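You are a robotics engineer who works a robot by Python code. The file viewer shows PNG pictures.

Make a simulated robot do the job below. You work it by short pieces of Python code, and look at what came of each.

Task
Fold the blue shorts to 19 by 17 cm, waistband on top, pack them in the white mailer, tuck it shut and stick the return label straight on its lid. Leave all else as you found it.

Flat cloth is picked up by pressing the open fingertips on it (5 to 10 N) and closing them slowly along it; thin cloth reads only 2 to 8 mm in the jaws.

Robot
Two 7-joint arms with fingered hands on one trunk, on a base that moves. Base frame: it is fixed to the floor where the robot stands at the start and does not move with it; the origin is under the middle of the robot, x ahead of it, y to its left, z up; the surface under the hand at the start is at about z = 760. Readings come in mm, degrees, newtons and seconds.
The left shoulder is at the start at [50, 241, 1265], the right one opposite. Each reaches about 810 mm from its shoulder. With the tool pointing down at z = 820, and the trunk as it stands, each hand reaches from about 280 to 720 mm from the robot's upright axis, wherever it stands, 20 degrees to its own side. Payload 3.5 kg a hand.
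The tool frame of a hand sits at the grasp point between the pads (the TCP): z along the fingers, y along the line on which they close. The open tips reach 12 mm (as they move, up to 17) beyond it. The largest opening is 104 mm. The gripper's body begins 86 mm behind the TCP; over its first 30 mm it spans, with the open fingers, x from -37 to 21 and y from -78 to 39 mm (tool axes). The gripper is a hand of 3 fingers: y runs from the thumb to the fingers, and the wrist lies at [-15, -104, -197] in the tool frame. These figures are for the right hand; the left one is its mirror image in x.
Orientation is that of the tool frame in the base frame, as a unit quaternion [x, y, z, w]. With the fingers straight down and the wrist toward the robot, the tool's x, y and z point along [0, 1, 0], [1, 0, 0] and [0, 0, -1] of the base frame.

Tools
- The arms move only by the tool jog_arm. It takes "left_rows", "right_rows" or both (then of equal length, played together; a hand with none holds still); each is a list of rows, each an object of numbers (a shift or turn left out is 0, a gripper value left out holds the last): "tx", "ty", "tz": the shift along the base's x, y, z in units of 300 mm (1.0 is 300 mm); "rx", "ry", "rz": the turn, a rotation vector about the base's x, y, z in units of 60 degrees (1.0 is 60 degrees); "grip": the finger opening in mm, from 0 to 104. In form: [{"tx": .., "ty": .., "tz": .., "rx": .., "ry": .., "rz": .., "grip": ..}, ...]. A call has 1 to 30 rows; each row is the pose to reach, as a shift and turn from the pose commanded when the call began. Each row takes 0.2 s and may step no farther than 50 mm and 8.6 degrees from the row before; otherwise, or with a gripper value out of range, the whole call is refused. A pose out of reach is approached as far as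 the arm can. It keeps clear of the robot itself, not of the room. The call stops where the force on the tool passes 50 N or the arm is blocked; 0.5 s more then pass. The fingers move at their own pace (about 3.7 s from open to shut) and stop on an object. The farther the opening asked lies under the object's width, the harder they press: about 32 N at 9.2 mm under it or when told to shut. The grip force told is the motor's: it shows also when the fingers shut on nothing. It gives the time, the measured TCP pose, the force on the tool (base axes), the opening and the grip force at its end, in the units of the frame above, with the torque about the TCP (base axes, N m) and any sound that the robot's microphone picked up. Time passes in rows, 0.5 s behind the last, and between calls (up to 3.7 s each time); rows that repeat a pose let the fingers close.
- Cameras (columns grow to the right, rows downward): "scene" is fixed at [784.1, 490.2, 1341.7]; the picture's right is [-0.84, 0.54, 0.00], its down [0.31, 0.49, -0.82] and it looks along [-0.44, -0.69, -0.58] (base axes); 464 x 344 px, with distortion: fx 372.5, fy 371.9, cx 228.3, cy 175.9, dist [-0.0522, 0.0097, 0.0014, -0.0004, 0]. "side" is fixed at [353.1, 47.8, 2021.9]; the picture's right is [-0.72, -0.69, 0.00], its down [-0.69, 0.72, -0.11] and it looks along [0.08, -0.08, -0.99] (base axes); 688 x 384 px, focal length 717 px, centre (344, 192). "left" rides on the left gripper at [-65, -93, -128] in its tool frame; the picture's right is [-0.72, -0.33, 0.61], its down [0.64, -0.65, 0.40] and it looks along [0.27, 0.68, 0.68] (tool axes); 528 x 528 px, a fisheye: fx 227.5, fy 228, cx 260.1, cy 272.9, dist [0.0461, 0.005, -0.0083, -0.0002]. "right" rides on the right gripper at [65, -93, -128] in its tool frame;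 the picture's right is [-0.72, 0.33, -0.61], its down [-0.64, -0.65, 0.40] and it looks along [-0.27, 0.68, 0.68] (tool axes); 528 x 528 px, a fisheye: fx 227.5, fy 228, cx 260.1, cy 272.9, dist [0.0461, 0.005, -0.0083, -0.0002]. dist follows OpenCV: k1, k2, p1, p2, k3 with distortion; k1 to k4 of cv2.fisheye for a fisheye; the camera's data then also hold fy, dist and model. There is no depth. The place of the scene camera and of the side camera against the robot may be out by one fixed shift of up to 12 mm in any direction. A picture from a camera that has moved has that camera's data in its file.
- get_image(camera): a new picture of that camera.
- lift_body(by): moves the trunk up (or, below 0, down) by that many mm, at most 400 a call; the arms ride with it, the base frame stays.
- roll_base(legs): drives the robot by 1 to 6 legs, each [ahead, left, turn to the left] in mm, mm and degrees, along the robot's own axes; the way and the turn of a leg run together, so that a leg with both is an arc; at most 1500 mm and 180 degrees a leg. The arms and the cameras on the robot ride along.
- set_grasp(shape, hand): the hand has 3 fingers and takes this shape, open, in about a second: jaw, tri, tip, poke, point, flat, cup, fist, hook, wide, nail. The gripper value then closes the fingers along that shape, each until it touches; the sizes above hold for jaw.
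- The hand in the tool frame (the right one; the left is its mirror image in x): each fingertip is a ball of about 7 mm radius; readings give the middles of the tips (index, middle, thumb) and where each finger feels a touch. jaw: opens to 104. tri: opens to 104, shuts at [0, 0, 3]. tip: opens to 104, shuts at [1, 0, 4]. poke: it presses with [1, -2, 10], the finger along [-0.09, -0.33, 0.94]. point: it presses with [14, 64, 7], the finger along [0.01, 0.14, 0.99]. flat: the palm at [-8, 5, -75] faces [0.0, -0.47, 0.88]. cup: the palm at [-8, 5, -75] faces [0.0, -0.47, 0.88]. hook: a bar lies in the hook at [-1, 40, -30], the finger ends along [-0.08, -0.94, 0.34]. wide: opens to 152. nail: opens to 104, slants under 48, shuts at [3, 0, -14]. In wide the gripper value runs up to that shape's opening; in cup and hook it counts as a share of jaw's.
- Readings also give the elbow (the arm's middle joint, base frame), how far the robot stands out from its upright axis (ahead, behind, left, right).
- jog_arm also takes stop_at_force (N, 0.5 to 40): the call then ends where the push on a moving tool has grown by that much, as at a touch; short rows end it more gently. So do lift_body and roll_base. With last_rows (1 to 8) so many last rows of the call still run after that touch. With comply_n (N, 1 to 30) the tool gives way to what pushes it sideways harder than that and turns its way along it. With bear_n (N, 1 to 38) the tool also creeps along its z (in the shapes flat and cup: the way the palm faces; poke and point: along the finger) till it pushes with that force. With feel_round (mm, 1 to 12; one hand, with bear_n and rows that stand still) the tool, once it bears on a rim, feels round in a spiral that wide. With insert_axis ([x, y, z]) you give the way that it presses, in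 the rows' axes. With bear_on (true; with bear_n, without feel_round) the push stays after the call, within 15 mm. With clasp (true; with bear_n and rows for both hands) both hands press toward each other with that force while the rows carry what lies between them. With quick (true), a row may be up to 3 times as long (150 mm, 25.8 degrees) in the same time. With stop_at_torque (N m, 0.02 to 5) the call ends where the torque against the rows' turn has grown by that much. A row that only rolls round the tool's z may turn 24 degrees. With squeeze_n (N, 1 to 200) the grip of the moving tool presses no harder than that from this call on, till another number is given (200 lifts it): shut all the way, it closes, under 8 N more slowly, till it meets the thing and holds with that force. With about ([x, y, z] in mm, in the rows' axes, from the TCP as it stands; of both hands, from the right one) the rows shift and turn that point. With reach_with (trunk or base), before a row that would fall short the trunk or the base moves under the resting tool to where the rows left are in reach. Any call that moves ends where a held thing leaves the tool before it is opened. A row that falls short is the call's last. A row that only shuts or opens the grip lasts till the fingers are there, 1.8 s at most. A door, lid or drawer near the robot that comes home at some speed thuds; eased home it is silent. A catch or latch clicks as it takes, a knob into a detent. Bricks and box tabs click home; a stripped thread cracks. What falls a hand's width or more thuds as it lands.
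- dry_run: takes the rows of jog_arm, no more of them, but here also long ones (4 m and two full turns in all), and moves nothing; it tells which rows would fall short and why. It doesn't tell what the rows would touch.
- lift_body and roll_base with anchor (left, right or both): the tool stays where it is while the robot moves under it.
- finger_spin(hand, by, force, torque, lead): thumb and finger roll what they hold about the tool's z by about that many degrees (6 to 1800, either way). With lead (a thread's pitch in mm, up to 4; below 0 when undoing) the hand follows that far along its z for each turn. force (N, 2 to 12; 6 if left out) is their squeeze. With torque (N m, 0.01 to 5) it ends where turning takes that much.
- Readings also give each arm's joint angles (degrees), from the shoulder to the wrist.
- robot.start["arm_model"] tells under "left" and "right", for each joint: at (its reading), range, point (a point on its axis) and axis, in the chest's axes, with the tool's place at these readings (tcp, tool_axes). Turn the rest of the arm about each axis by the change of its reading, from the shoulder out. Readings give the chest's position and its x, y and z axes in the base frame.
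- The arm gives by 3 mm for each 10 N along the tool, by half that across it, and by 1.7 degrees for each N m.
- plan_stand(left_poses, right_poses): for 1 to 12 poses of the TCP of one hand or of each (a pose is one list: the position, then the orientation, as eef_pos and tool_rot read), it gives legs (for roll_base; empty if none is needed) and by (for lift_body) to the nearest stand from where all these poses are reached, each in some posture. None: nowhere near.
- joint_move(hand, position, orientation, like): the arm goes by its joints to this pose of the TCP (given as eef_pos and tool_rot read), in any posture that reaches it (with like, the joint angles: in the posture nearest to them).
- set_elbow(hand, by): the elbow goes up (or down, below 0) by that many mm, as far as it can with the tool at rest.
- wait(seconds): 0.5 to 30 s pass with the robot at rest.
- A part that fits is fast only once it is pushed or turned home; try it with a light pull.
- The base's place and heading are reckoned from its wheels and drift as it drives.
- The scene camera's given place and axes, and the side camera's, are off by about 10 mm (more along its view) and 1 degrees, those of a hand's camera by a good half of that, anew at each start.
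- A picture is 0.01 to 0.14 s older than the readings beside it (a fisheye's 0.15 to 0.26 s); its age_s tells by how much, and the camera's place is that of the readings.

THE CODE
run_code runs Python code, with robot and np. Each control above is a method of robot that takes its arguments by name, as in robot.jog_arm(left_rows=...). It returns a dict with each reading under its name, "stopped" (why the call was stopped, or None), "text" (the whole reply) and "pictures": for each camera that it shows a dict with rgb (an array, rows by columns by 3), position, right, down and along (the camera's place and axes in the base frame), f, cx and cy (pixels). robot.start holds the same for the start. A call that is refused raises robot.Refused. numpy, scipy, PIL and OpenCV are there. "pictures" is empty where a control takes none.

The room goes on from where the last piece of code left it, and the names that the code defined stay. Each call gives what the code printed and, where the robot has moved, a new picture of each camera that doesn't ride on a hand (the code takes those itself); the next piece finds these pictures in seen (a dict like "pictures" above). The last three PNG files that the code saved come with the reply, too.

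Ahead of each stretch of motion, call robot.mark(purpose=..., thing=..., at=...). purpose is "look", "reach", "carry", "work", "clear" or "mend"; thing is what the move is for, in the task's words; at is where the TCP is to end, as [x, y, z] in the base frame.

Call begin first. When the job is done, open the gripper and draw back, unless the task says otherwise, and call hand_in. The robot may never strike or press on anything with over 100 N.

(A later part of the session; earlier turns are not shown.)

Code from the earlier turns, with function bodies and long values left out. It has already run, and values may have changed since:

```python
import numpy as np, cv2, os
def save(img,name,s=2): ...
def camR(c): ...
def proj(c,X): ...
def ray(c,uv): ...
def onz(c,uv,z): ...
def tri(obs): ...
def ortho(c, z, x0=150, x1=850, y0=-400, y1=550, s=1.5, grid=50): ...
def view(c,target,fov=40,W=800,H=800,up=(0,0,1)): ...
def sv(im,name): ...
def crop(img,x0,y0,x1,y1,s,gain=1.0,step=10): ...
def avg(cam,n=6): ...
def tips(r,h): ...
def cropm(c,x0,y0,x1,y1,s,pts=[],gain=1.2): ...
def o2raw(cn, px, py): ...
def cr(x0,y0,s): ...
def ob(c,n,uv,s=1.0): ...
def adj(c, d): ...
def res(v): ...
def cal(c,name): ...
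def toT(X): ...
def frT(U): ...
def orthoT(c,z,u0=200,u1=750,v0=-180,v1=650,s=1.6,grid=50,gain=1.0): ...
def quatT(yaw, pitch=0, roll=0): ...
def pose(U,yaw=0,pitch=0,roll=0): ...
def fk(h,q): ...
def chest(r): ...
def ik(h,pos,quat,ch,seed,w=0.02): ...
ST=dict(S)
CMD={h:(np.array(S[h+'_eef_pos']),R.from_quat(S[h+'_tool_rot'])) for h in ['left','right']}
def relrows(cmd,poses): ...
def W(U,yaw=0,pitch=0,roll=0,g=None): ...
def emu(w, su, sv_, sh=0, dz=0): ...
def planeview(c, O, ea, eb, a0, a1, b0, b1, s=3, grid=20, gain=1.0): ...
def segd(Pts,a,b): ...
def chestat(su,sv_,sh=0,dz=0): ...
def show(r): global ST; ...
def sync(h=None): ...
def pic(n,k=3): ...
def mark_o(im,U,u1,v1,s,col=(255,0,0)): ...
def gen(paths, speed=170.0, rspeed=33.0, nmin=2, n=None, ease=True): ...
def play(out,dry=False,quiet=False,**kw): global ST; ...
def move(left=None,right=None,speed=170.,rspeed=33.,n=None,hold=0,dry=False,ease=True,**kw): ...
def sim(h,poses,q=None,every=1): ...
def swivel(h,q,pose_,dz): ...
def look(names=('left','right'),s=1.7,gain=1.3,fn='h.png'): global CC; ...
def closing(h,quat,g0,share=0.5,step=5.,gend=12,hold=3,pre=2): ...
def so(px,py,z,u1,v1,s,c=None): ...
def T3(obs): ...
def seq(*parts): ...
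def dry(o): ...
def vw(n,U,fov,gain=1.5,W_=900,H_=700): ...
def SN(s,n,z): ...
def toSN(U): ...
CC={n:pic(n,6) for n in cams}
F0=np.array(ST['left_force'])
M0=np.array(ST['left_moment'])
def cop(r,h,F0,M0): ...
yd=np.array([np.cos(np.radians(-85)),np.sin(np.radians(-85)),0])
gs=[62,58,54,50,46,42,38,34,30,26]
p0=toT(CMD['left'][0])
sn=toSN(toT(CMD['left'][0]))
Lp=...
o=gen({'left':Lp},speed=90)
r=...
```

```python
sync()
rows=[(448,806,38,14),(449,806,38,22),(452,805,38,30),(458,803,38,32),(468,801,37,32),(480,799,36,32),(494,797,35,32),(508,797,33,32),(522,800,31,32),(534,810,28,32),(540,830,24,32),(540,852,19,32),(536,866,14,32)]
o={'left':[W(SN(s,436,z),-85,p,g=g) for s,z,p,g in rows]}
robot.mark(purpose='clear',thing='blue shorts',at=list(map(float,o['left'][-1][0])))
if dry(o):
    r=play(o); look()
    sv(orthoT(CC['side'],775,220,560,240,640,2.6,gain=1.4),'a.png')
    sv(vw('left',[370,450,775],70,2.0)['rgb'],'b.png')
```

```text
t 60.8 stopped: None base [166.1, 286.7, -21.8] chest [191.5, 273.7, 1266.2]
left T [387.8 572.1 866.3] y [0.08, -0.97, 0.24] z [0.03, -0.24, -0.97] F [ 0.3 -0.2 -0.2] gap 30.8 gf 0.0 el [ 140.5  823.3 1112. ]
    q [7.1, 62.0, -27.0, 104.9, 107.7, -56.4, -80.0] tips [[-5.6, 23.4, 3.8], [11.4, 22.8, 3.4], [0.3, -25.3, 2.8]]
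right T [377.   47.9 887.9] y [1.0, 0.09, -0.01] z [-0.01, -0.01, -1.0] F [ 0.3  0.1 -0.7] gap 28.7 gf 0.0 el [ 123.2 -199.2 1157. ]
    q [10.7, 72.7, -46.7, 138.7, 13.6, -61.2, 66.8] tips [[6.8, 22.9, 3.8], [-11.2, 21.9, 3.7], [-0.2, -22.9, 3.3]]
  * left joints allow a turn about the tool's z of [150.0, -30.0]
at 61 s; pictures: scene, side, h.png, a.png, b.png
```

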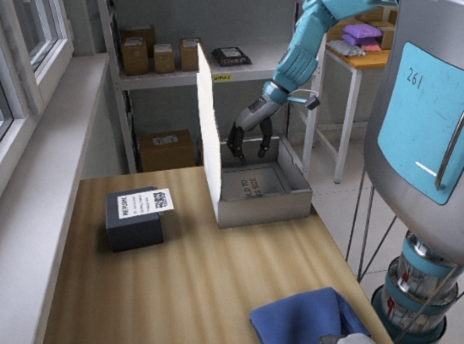

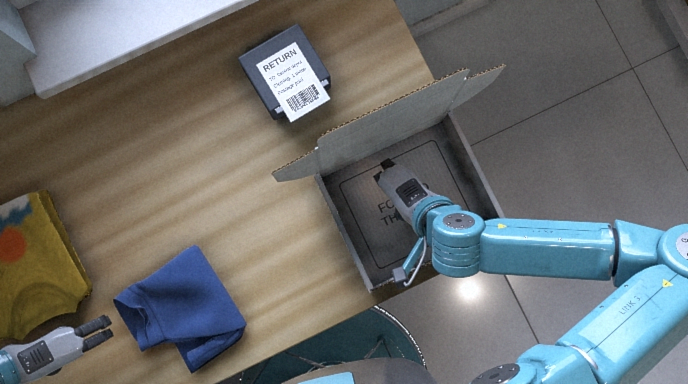

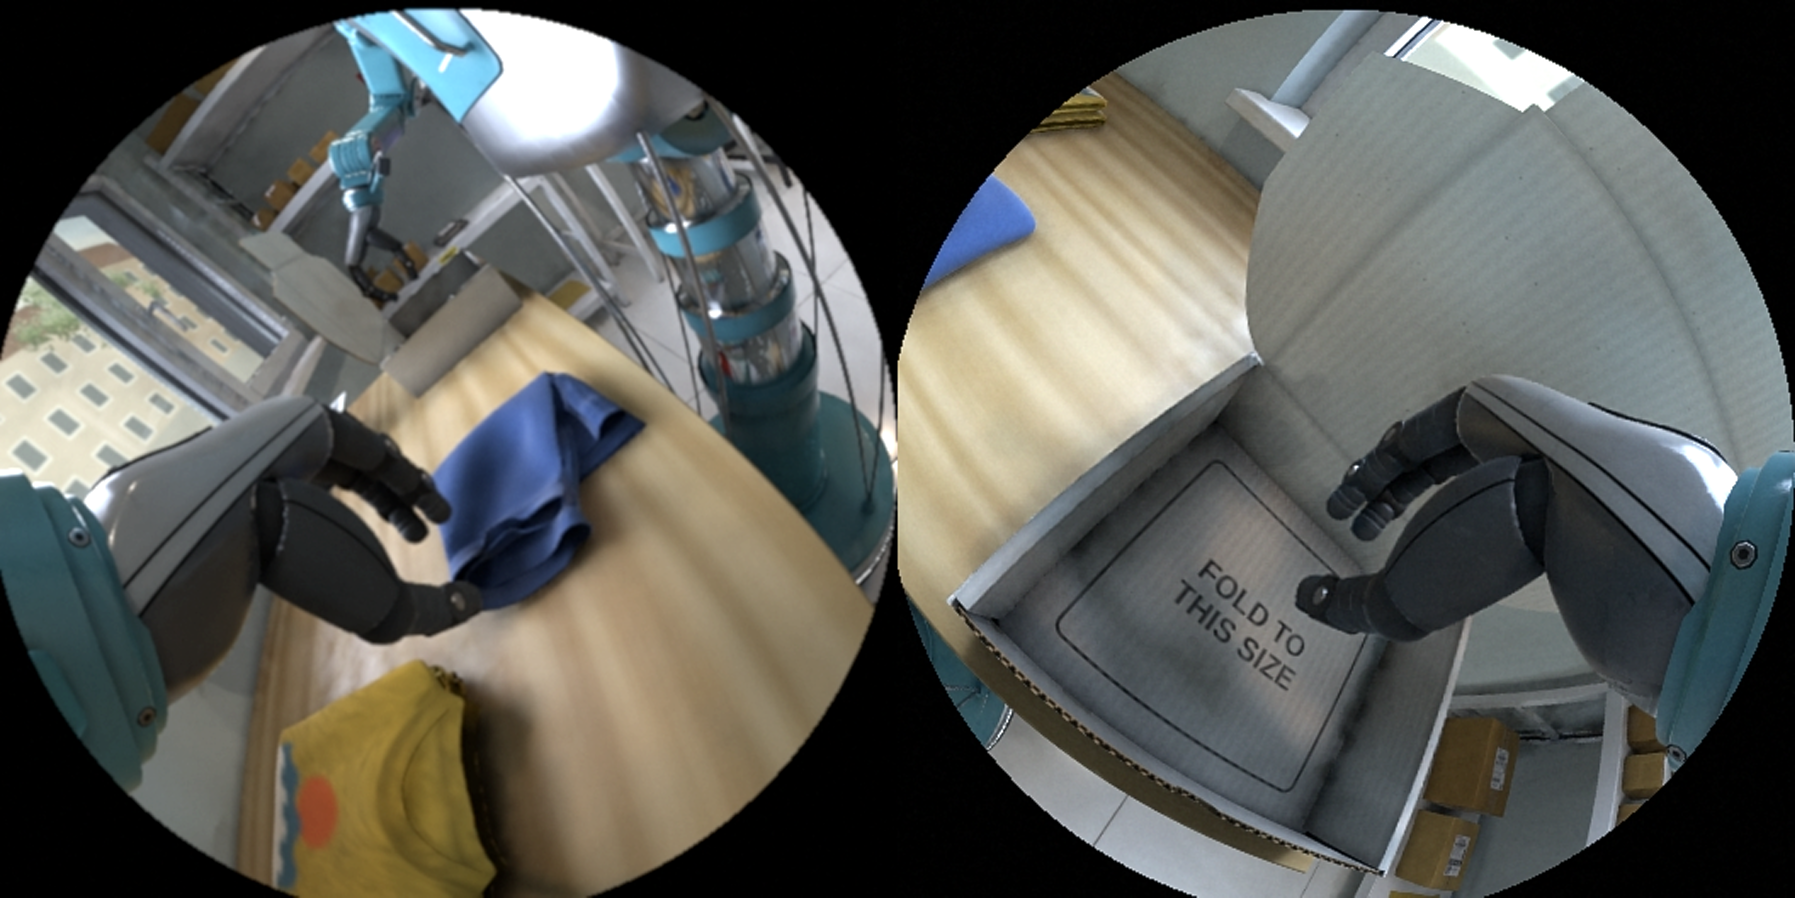

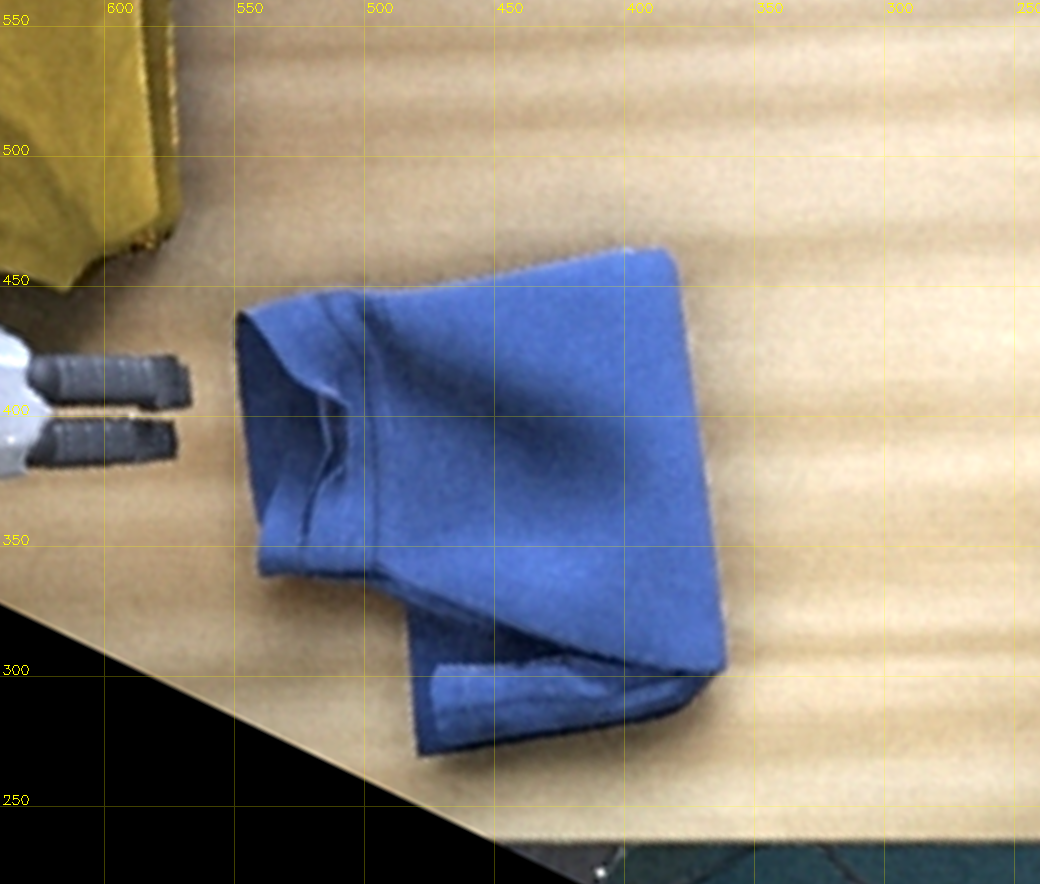

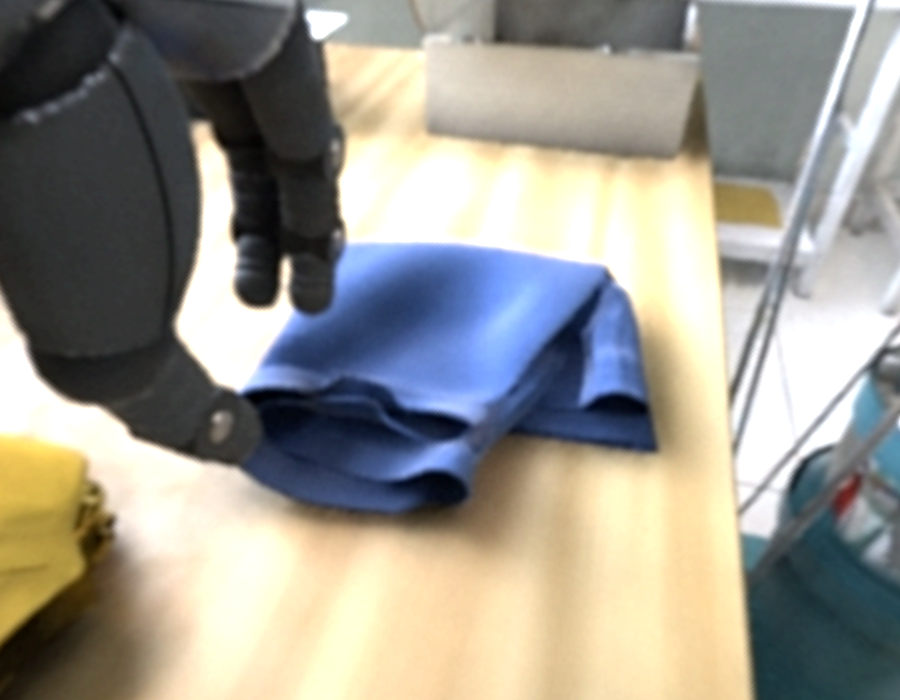

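```python
print('tag',T3([(CC['scene'],(222.5,77.5)),(CC['left'],(451/1.7,255/1.7))]))
print('shelf corner at tag height',toT(onz(CC['scene'],(315,70),T3([(CC['scene'],(222.5,77.5)),(CC['left'],(451/1.7,255/1.7))])[0][2])))
print('post foot',toT(onz(CC['scene'],(300,215),0)),toT(onz(CC['scene'],(337,182),0)))
Lw=[W([380,420,1000],-60),W([360,330,1015],-30),W([340,200,1015],0),W([330,23,1015],0),W([310,23,910],0),W([370,23,850],0,10),W([425,23,790],0,15)]
for su,sv_,dz in [(-20,23,0),(-60,23,0),(-20,-20,0),(-20,60,0),(-20,23,60)]:
    # the path from the hang to the box floor as seen from that stand
    r=robot.dry_run(left_rows=relrows(CMD['left'],[W([390,440,1000],-60),W([410,380,1015],-20)]+[emu(w,su,sv_,0,dz) for w in Lw[3:]]))
    print(su,sv_,dz,[x for x in r['text'].split('\n') if 'fingertips' not in x])
```

```text
tag (array([ 266.6, -980.6,  694.4]), [9.7, 9.7])
shelf corner at tag height [-199.8 -967.6  694.4]
post foot [ -79.6 -666.1    0. ] [-401.6 -907.7    0. ]
-20 23 0 ['every row is in reach']
-60 23 0 ['every row is in reach']
-20 -20 0 ['every row is in reach']
-20 60 0 ['every row is in reach']
-20 23 60 ['every row is in reach']
at 61 s; pictures: scene, side
```

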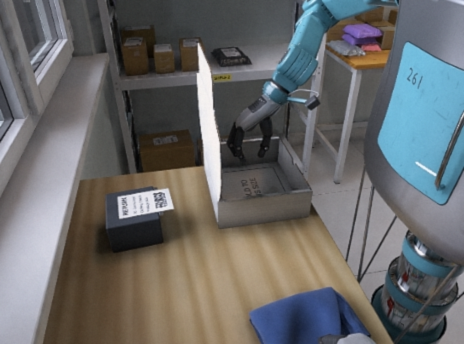

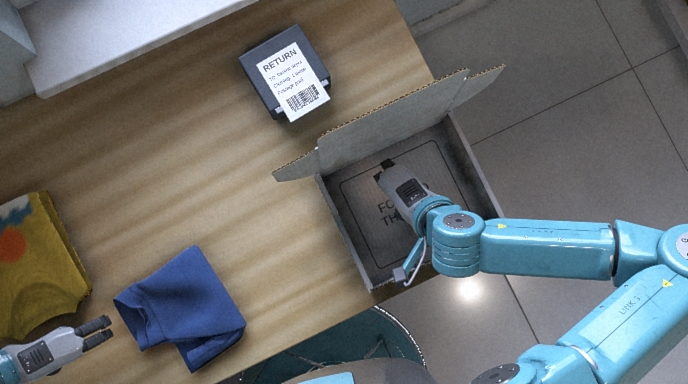

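```python
sync()
robot.mark(purpose='reach',thing='blue shorts',at=list(map(float,frT([384,388,777]))))
o=gen({'left':[W([386,470,862],-84,3,g=50),W([384,398,840],-83,-6),W([384,388,803],-83,-8)]},speed=150)
if dry(o):
    r=play(o); look()
    im=orthoT(CC['left'],775,270,490,320,520,4,grid=20,gain=1.4)
    for t in tips(ST,'left'): mark_o(im,toT(t),490,520,4)
    sv(im,'a.png')
```

```text
t 63.3 stopped: None base [166.1, 286.7, -21.8] chest [191.4, 273.6, 1266.3]
left T [383.8 387.8 803. ] y [0.12, -0.98, -0.14] z [-0.02, 0.14, -0.99] F [-0.1  0.1  0.9] gap 47.6 gf 0.0 el [ 224.1  691.4 1017. ]
    q [26.8, 29.8, -55.7, 106.8, 47.8, -68.0, -27.8] tips [[-6.8, 31.7, 3.3], [11.1, 33.0, 4.7], [0.5, -31.4, 3.1]]
right T [376.9  47.8 887.9] y [1.0, 0.09, -0.01] z [-0.01, -0.01, -1.0] F [ 0.4  0.  -0.9] gap 28.7 gf 0.0 el [ 123.2 -199.2 1157. ]
    q [10.7, 72.7, -46.7, 138.7, 13.6, -61.2, 66.8] tips [[6.8, 22.9, 3.8], [-11.2, 21.9, 3.7], [-0.2, -22.9, 3.3]]
  * left joints allow a turn about the tool's z of [180.0, -100.0]
at 63 s; pictures: scene, side, h.png, a.png
```

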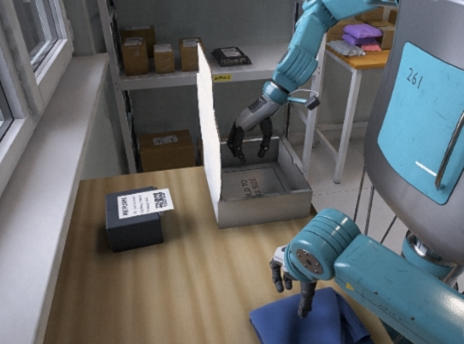

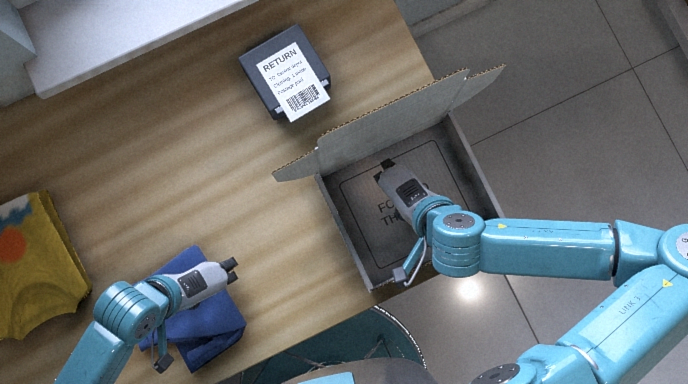

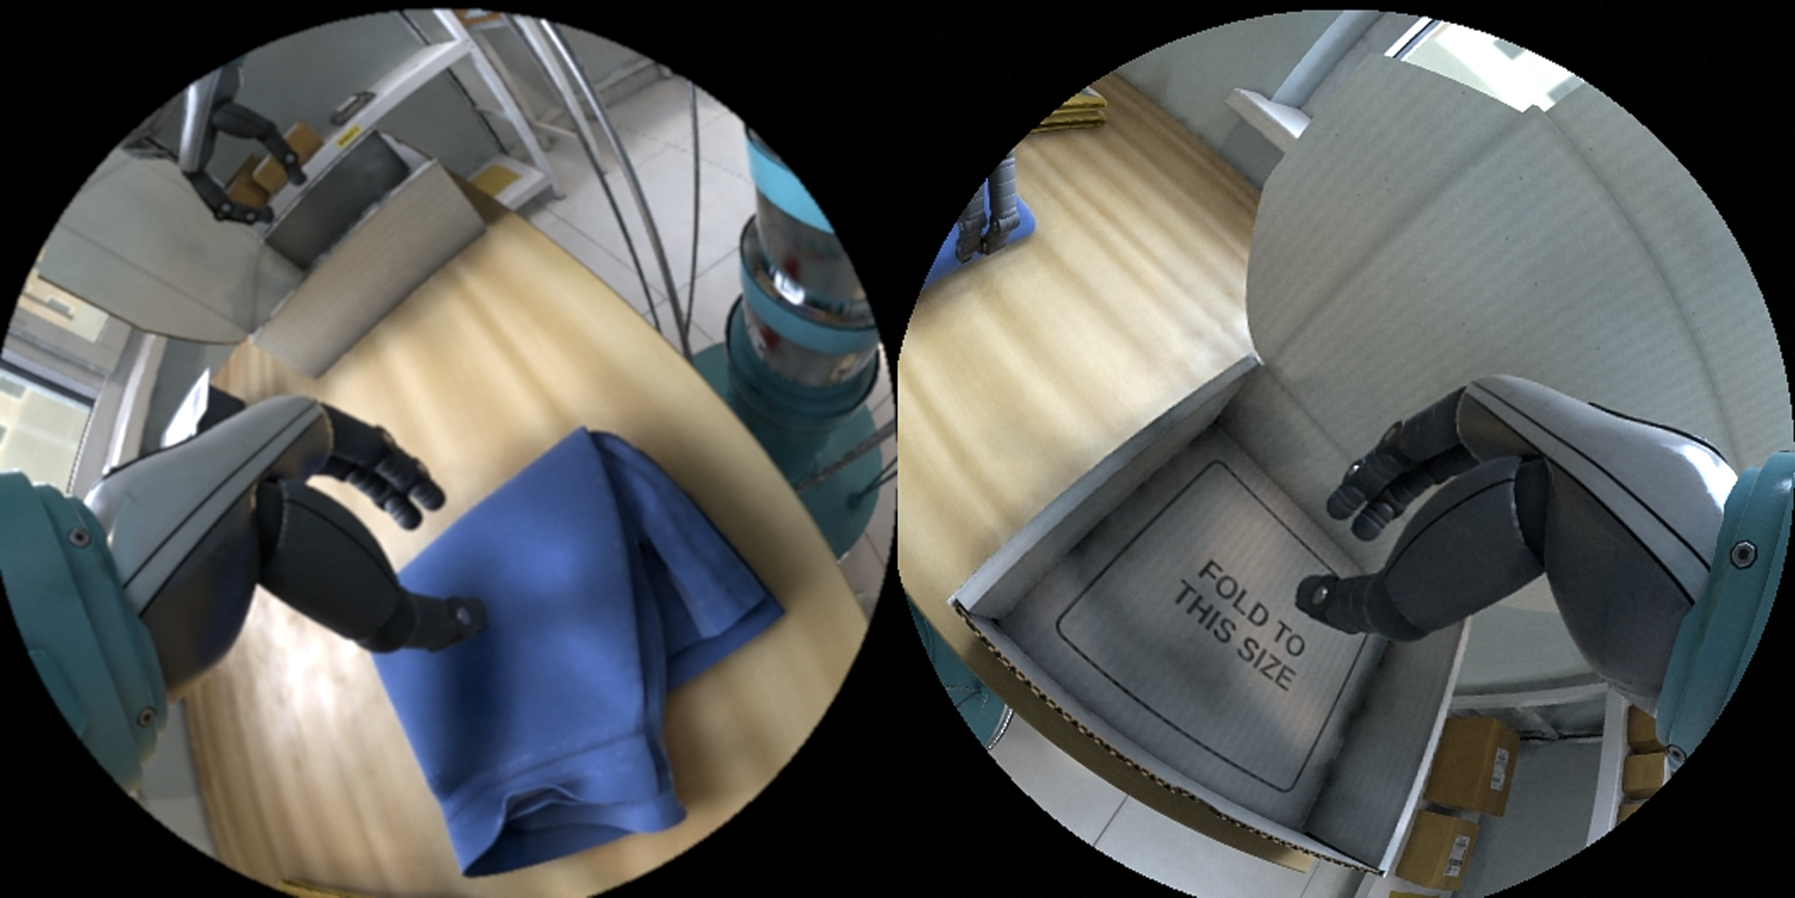

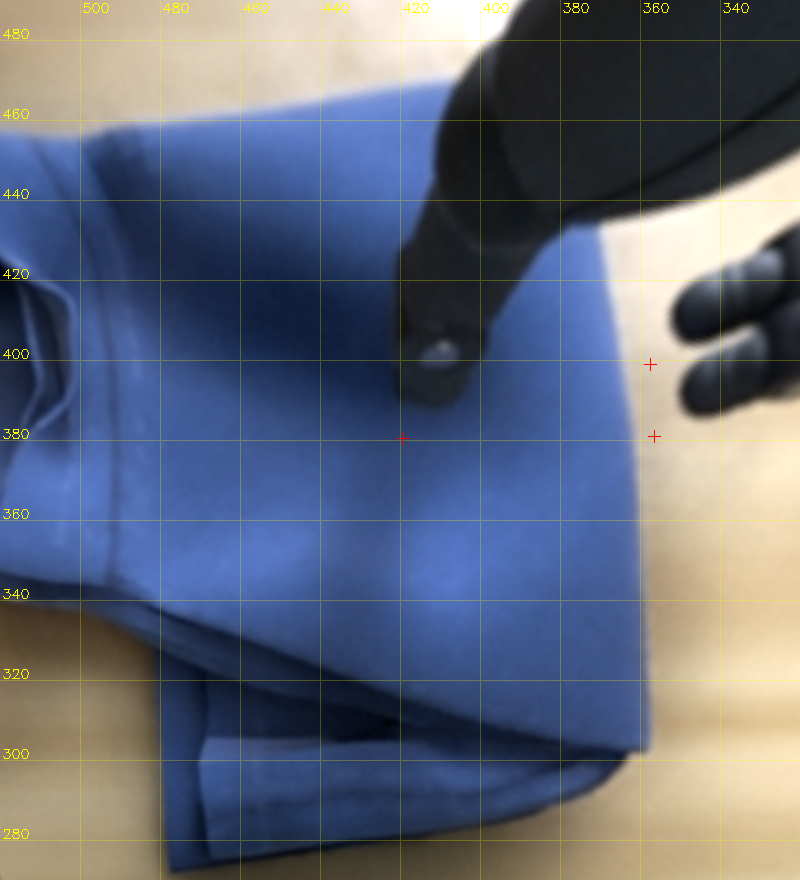

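```python
sync(); F0=np.array(ST['left_force']); M0=np.array(ST['left_moment'])
o=gen({'left':[W([384,386,781],-83,-8)]},n=3)
o['left']+=[o['left'][-1]]*4
r=play(o,bear_n=8); cop(r,'left',F0,M0)
look()
```

```text
t 65.3 stopped: None base [166.1, 286.7, -21.8] chest [191.1, 273.9, 1266.3]
left T [385.  386.5 776. ] y [0.12, -0.98, -0.13] z [-0.01, 0.13, -0.99] F [-0.2  2.   8.4] gap 49.9 gf 0.1 el [ 219.9  685.6 1012. ]
    q [25.6, 28.6, -56.6, 101.6, 47.6, -63.6, -31.1] tips [[-5.4, 31.6, 4.0], [11.1, 33.0, 4.7], [0.8, -32.7, 2.9]]
right T [376.6  48.  888. ] y [1.0, 0.09, -0.01] z [-0.01, -0.01, -1.0] F [-0.   0.1 -0.8] gap 28.7 gf 0.1 el [ 123.2 -199.2 1157. ]
    q [10.7, 72.7, -46.7, 138.7, 13.5, -61.2, 66.8] tips [[6.8, 22.9, 3.8], [-11.2, 21.9, 3.7], [-0.2, -22.9, 3.3]]
  * left_mean force [-0.2, 1.4, 9.35]
  * left_touch [[-9.8, 31.9, 12.4], [6.8, 31.1, 11.8], None]
  * right_mean force [0.01, 0.24, -0.85]
  * left joints allow a turn about the tool's z of [170.0, -90.0]
  synced left 5.1
F [-0.1  2.   7.5] M [-246.1   55.9  -30. ] cop du,dv -7.4 -35.7
at 65 s; pictures: scene, side, h.png
```

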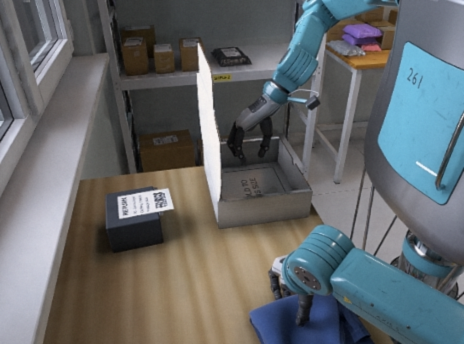

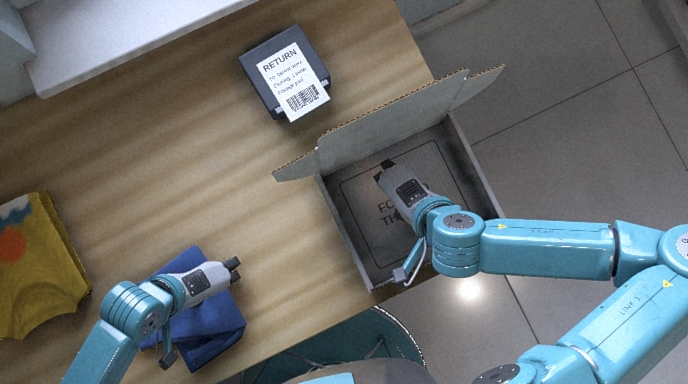

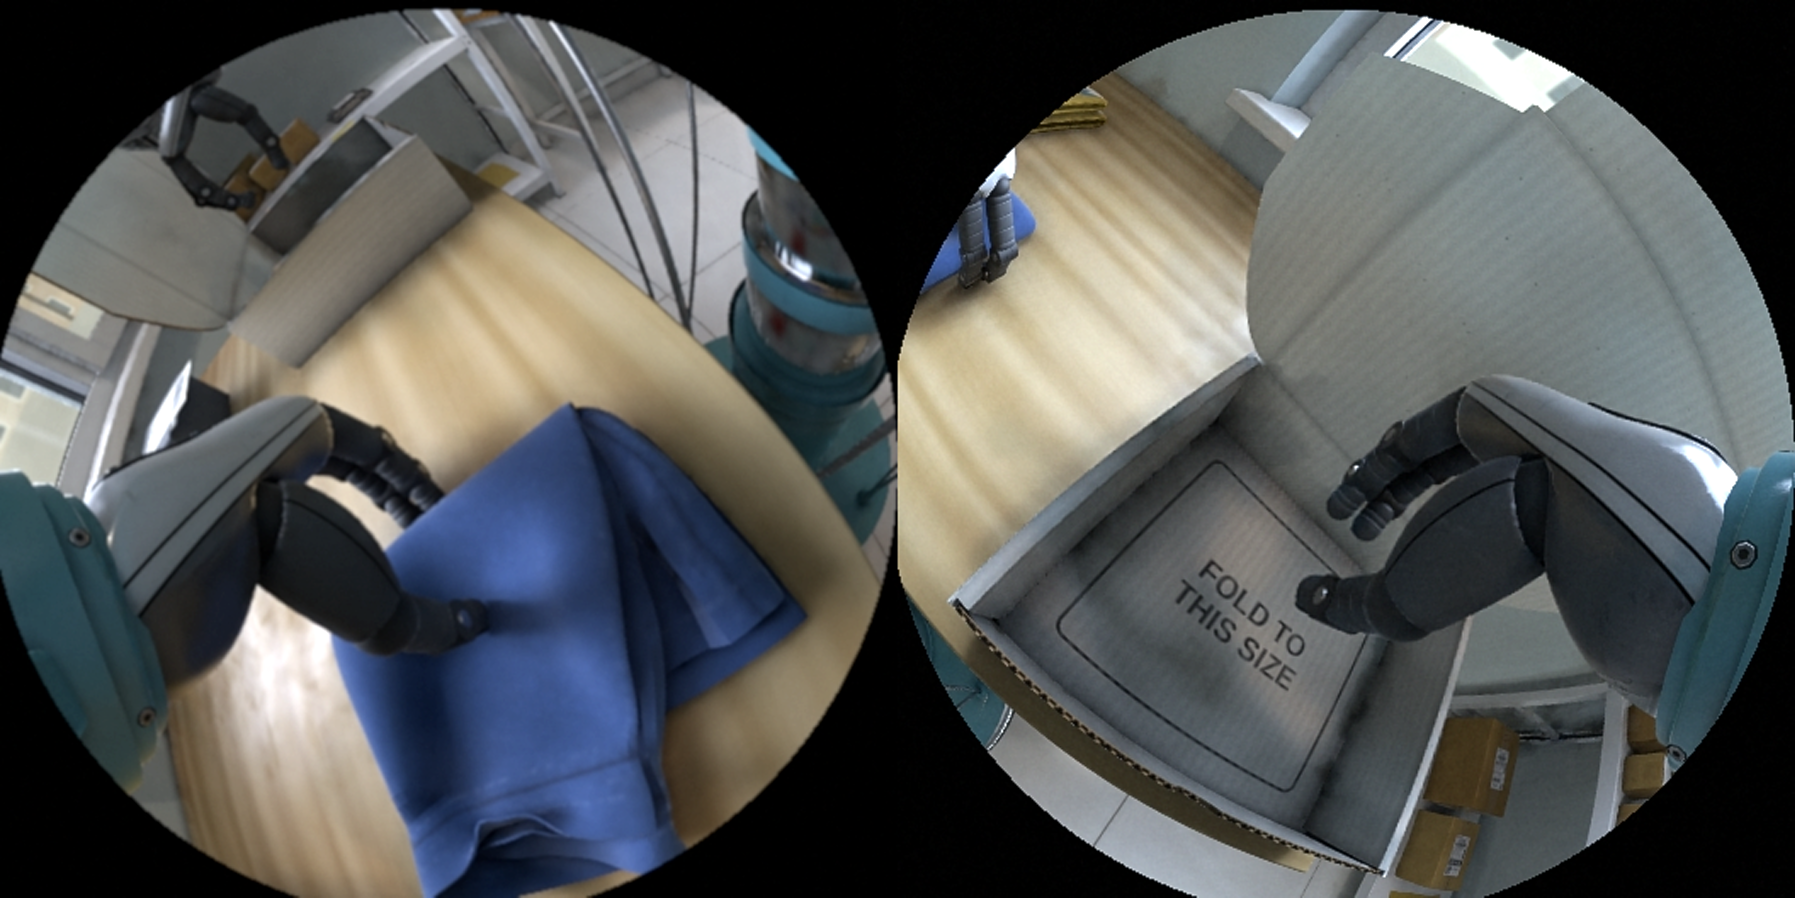

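```python
robot.mark(purpose='reach',thing='blue shorts',at=list(map(float,frT([382,412,775]))))
p0=toT(CMD['left'][0]); yd=np.array([np.cos(np.radians(-83)),np.sin(np.radians(-83)),0])
gs=[50,46,42,38,34,30,26,22,18,14,0,0,0]
o={'left':[W(p0-yd*(50-max(g,10))*.6,-83,-6.5-(50-max(g,10))/40*1.5,g=g) for g in gs]}
r=play(o,bear_n=7); cop(r,'left',F0,M0)
look()
sv(orthoT(CC['side'],775,220,560,240,640,2.6,gain=1.4),'a.png')
```

```text
t 68.4 stopped: None base [166.1, 286.7, -21.8] chest [191.0, 273.6, 1266.3]
left T [381.6 409.8 775.4] y [0.12, -0.98, -0.15] z [-0.02, 0.15, -0.99] F [-1.7 -1.   7.8] gap 10.8 gf 32.1 el [ 214.4  702.7 1018. ]
    q [24.8, 32.2, -55.9, 103.4, 49.2, -63.3, -32.3] tips [[-4.2, 11.5, 2.3], [11.6, 10.5, 3.3], [0.4, -5.7, -0.5]]
right T [376.7  47.7 888. ] y [1.0, 0.09, -0.01] z [-0.01, -0.01, -1.0] F [ 0.   0.  -0.9] gap 28.7 gf 0.2 el [ 123.2 -199.2 1157. ]
    q [10.7, 72.7, -46.7, 138.7, 13.6, -61.2, 66.8] tips [[6.8, 22.9, 3.8], [-11.2, 21.9, 3.7], [-0.2, -22.9, 3.3]]
  * left_mean force [-1.08, -0.44, 6.48]
  * right_mean force [-0.16, 0.09, -0.94]
  * left joints allow a turn about the tool's z of [180.0, -100.0]
  synced left 0.9
F [-1.5 -1.   6.9] M [-44. -81. -20.] cop du,dv 11.7 -4.8
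at 68 s; pictures: scene, side, h.png, a.png
```

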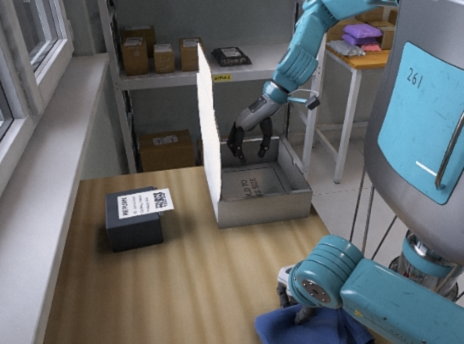

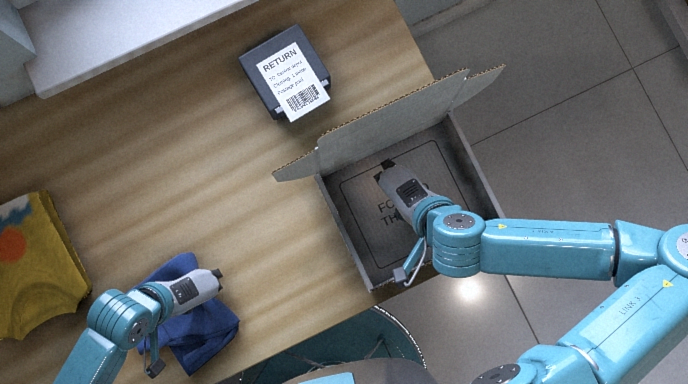

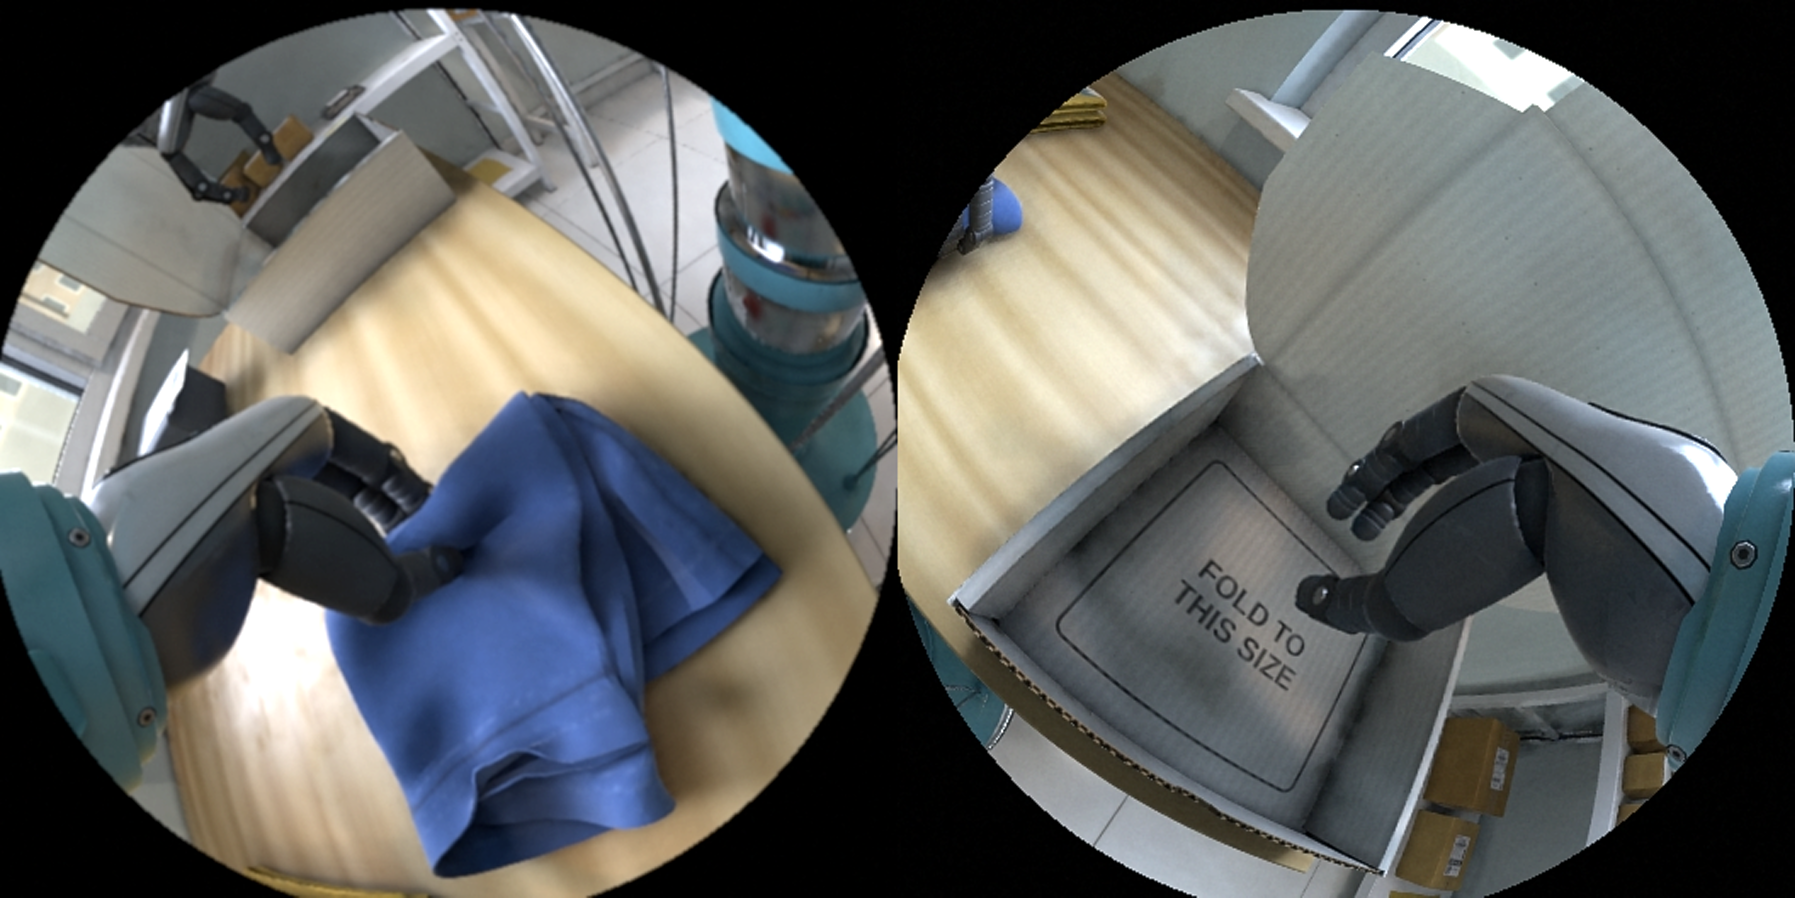

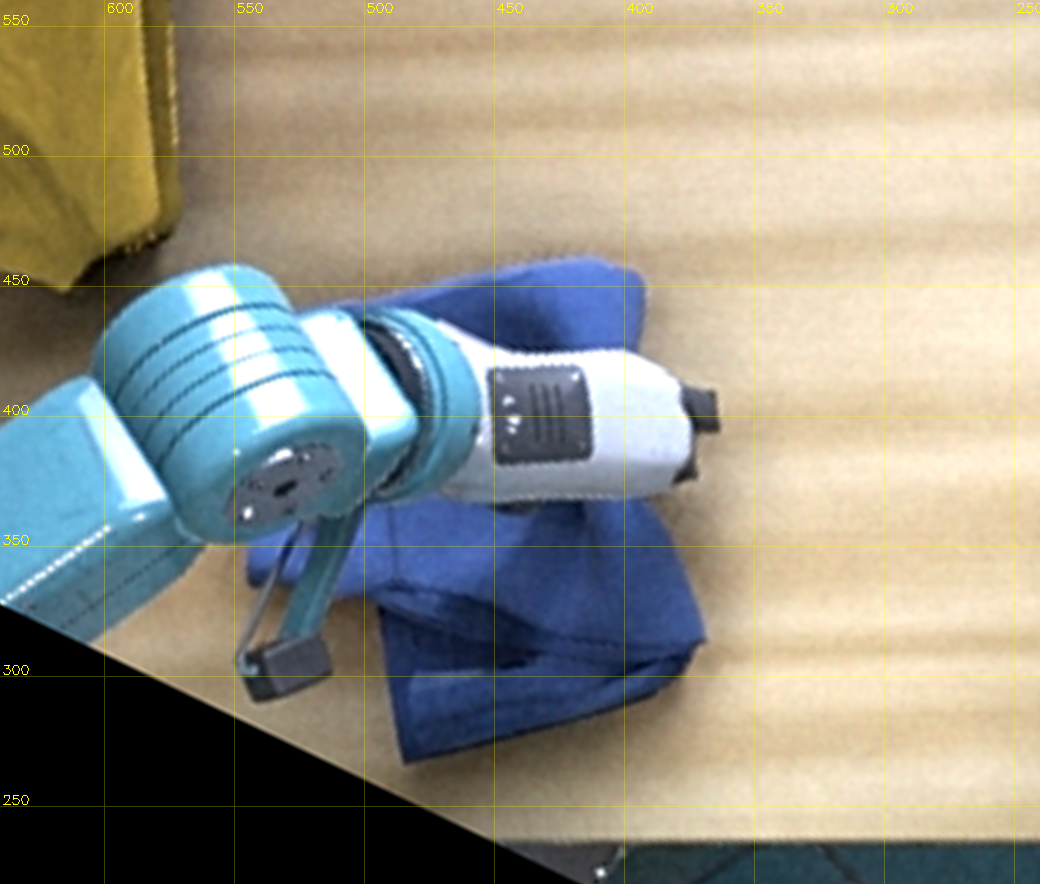

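```python
robot.mark(purpose='carry',thing='blue shorts',at=list(map(float,frT([395,23,792]))))
o=gen({'left':[W([381,416,815],-83,-7),W([383,428,870],-82,-4),W([392,425,925],-76,0)]},speed=80)
if dry(o):
    r=play(o); look()
    sv(orthoT(CC['side'],850,220,560,240,640,2.6,gain=1.4),'a.png')
    sv(crop(CC['scene']['rgb'],220,195,400,344,6,1.7),'b.png')
```

```text
t 71.0 stopped: None base [166.1, 286.7, -21.8] chest [191.5, 273.7, 1266.3]
left T [391.5 427.2 922.4] y [0.24, -0.97, 0.0] z [-0.01, -0.0, -1.0] F [-0.2  0.7 -0.4] gap 7.2 gf 32.2 el [ 221.7  753.7 1059. ]
    q [28.7, 43.0, -43.7, 126.2, 60.9, -71.1, -17.7] tips [[-7.5, 11.4, 3.1], [11.6, 10.5, 3.3], [-1.8, -5.4, 1.6]]
right T [377.   47.9 888. ] y [1.0, 0.09, -0.01] z [-0.01, -0.01, -1.0] F [-0.3  0.1 -0.9] gap 28.7 gf 0.0 el [ 123.2 -199.2 1157. ]
    q [10.7, 72.7, -46.7, 138.7, 13.6, -61.2, 66.8] tips [[6.8, 22.9, 3.8], [-11.2, 21.9, 3.7], [-0.2, -22.9, 3.3]]
  * left joints allow a turn about the tool's z of [200.0, -110.0]
at 71 s; pictures: scene, side, h.png, a.png, b.png
```

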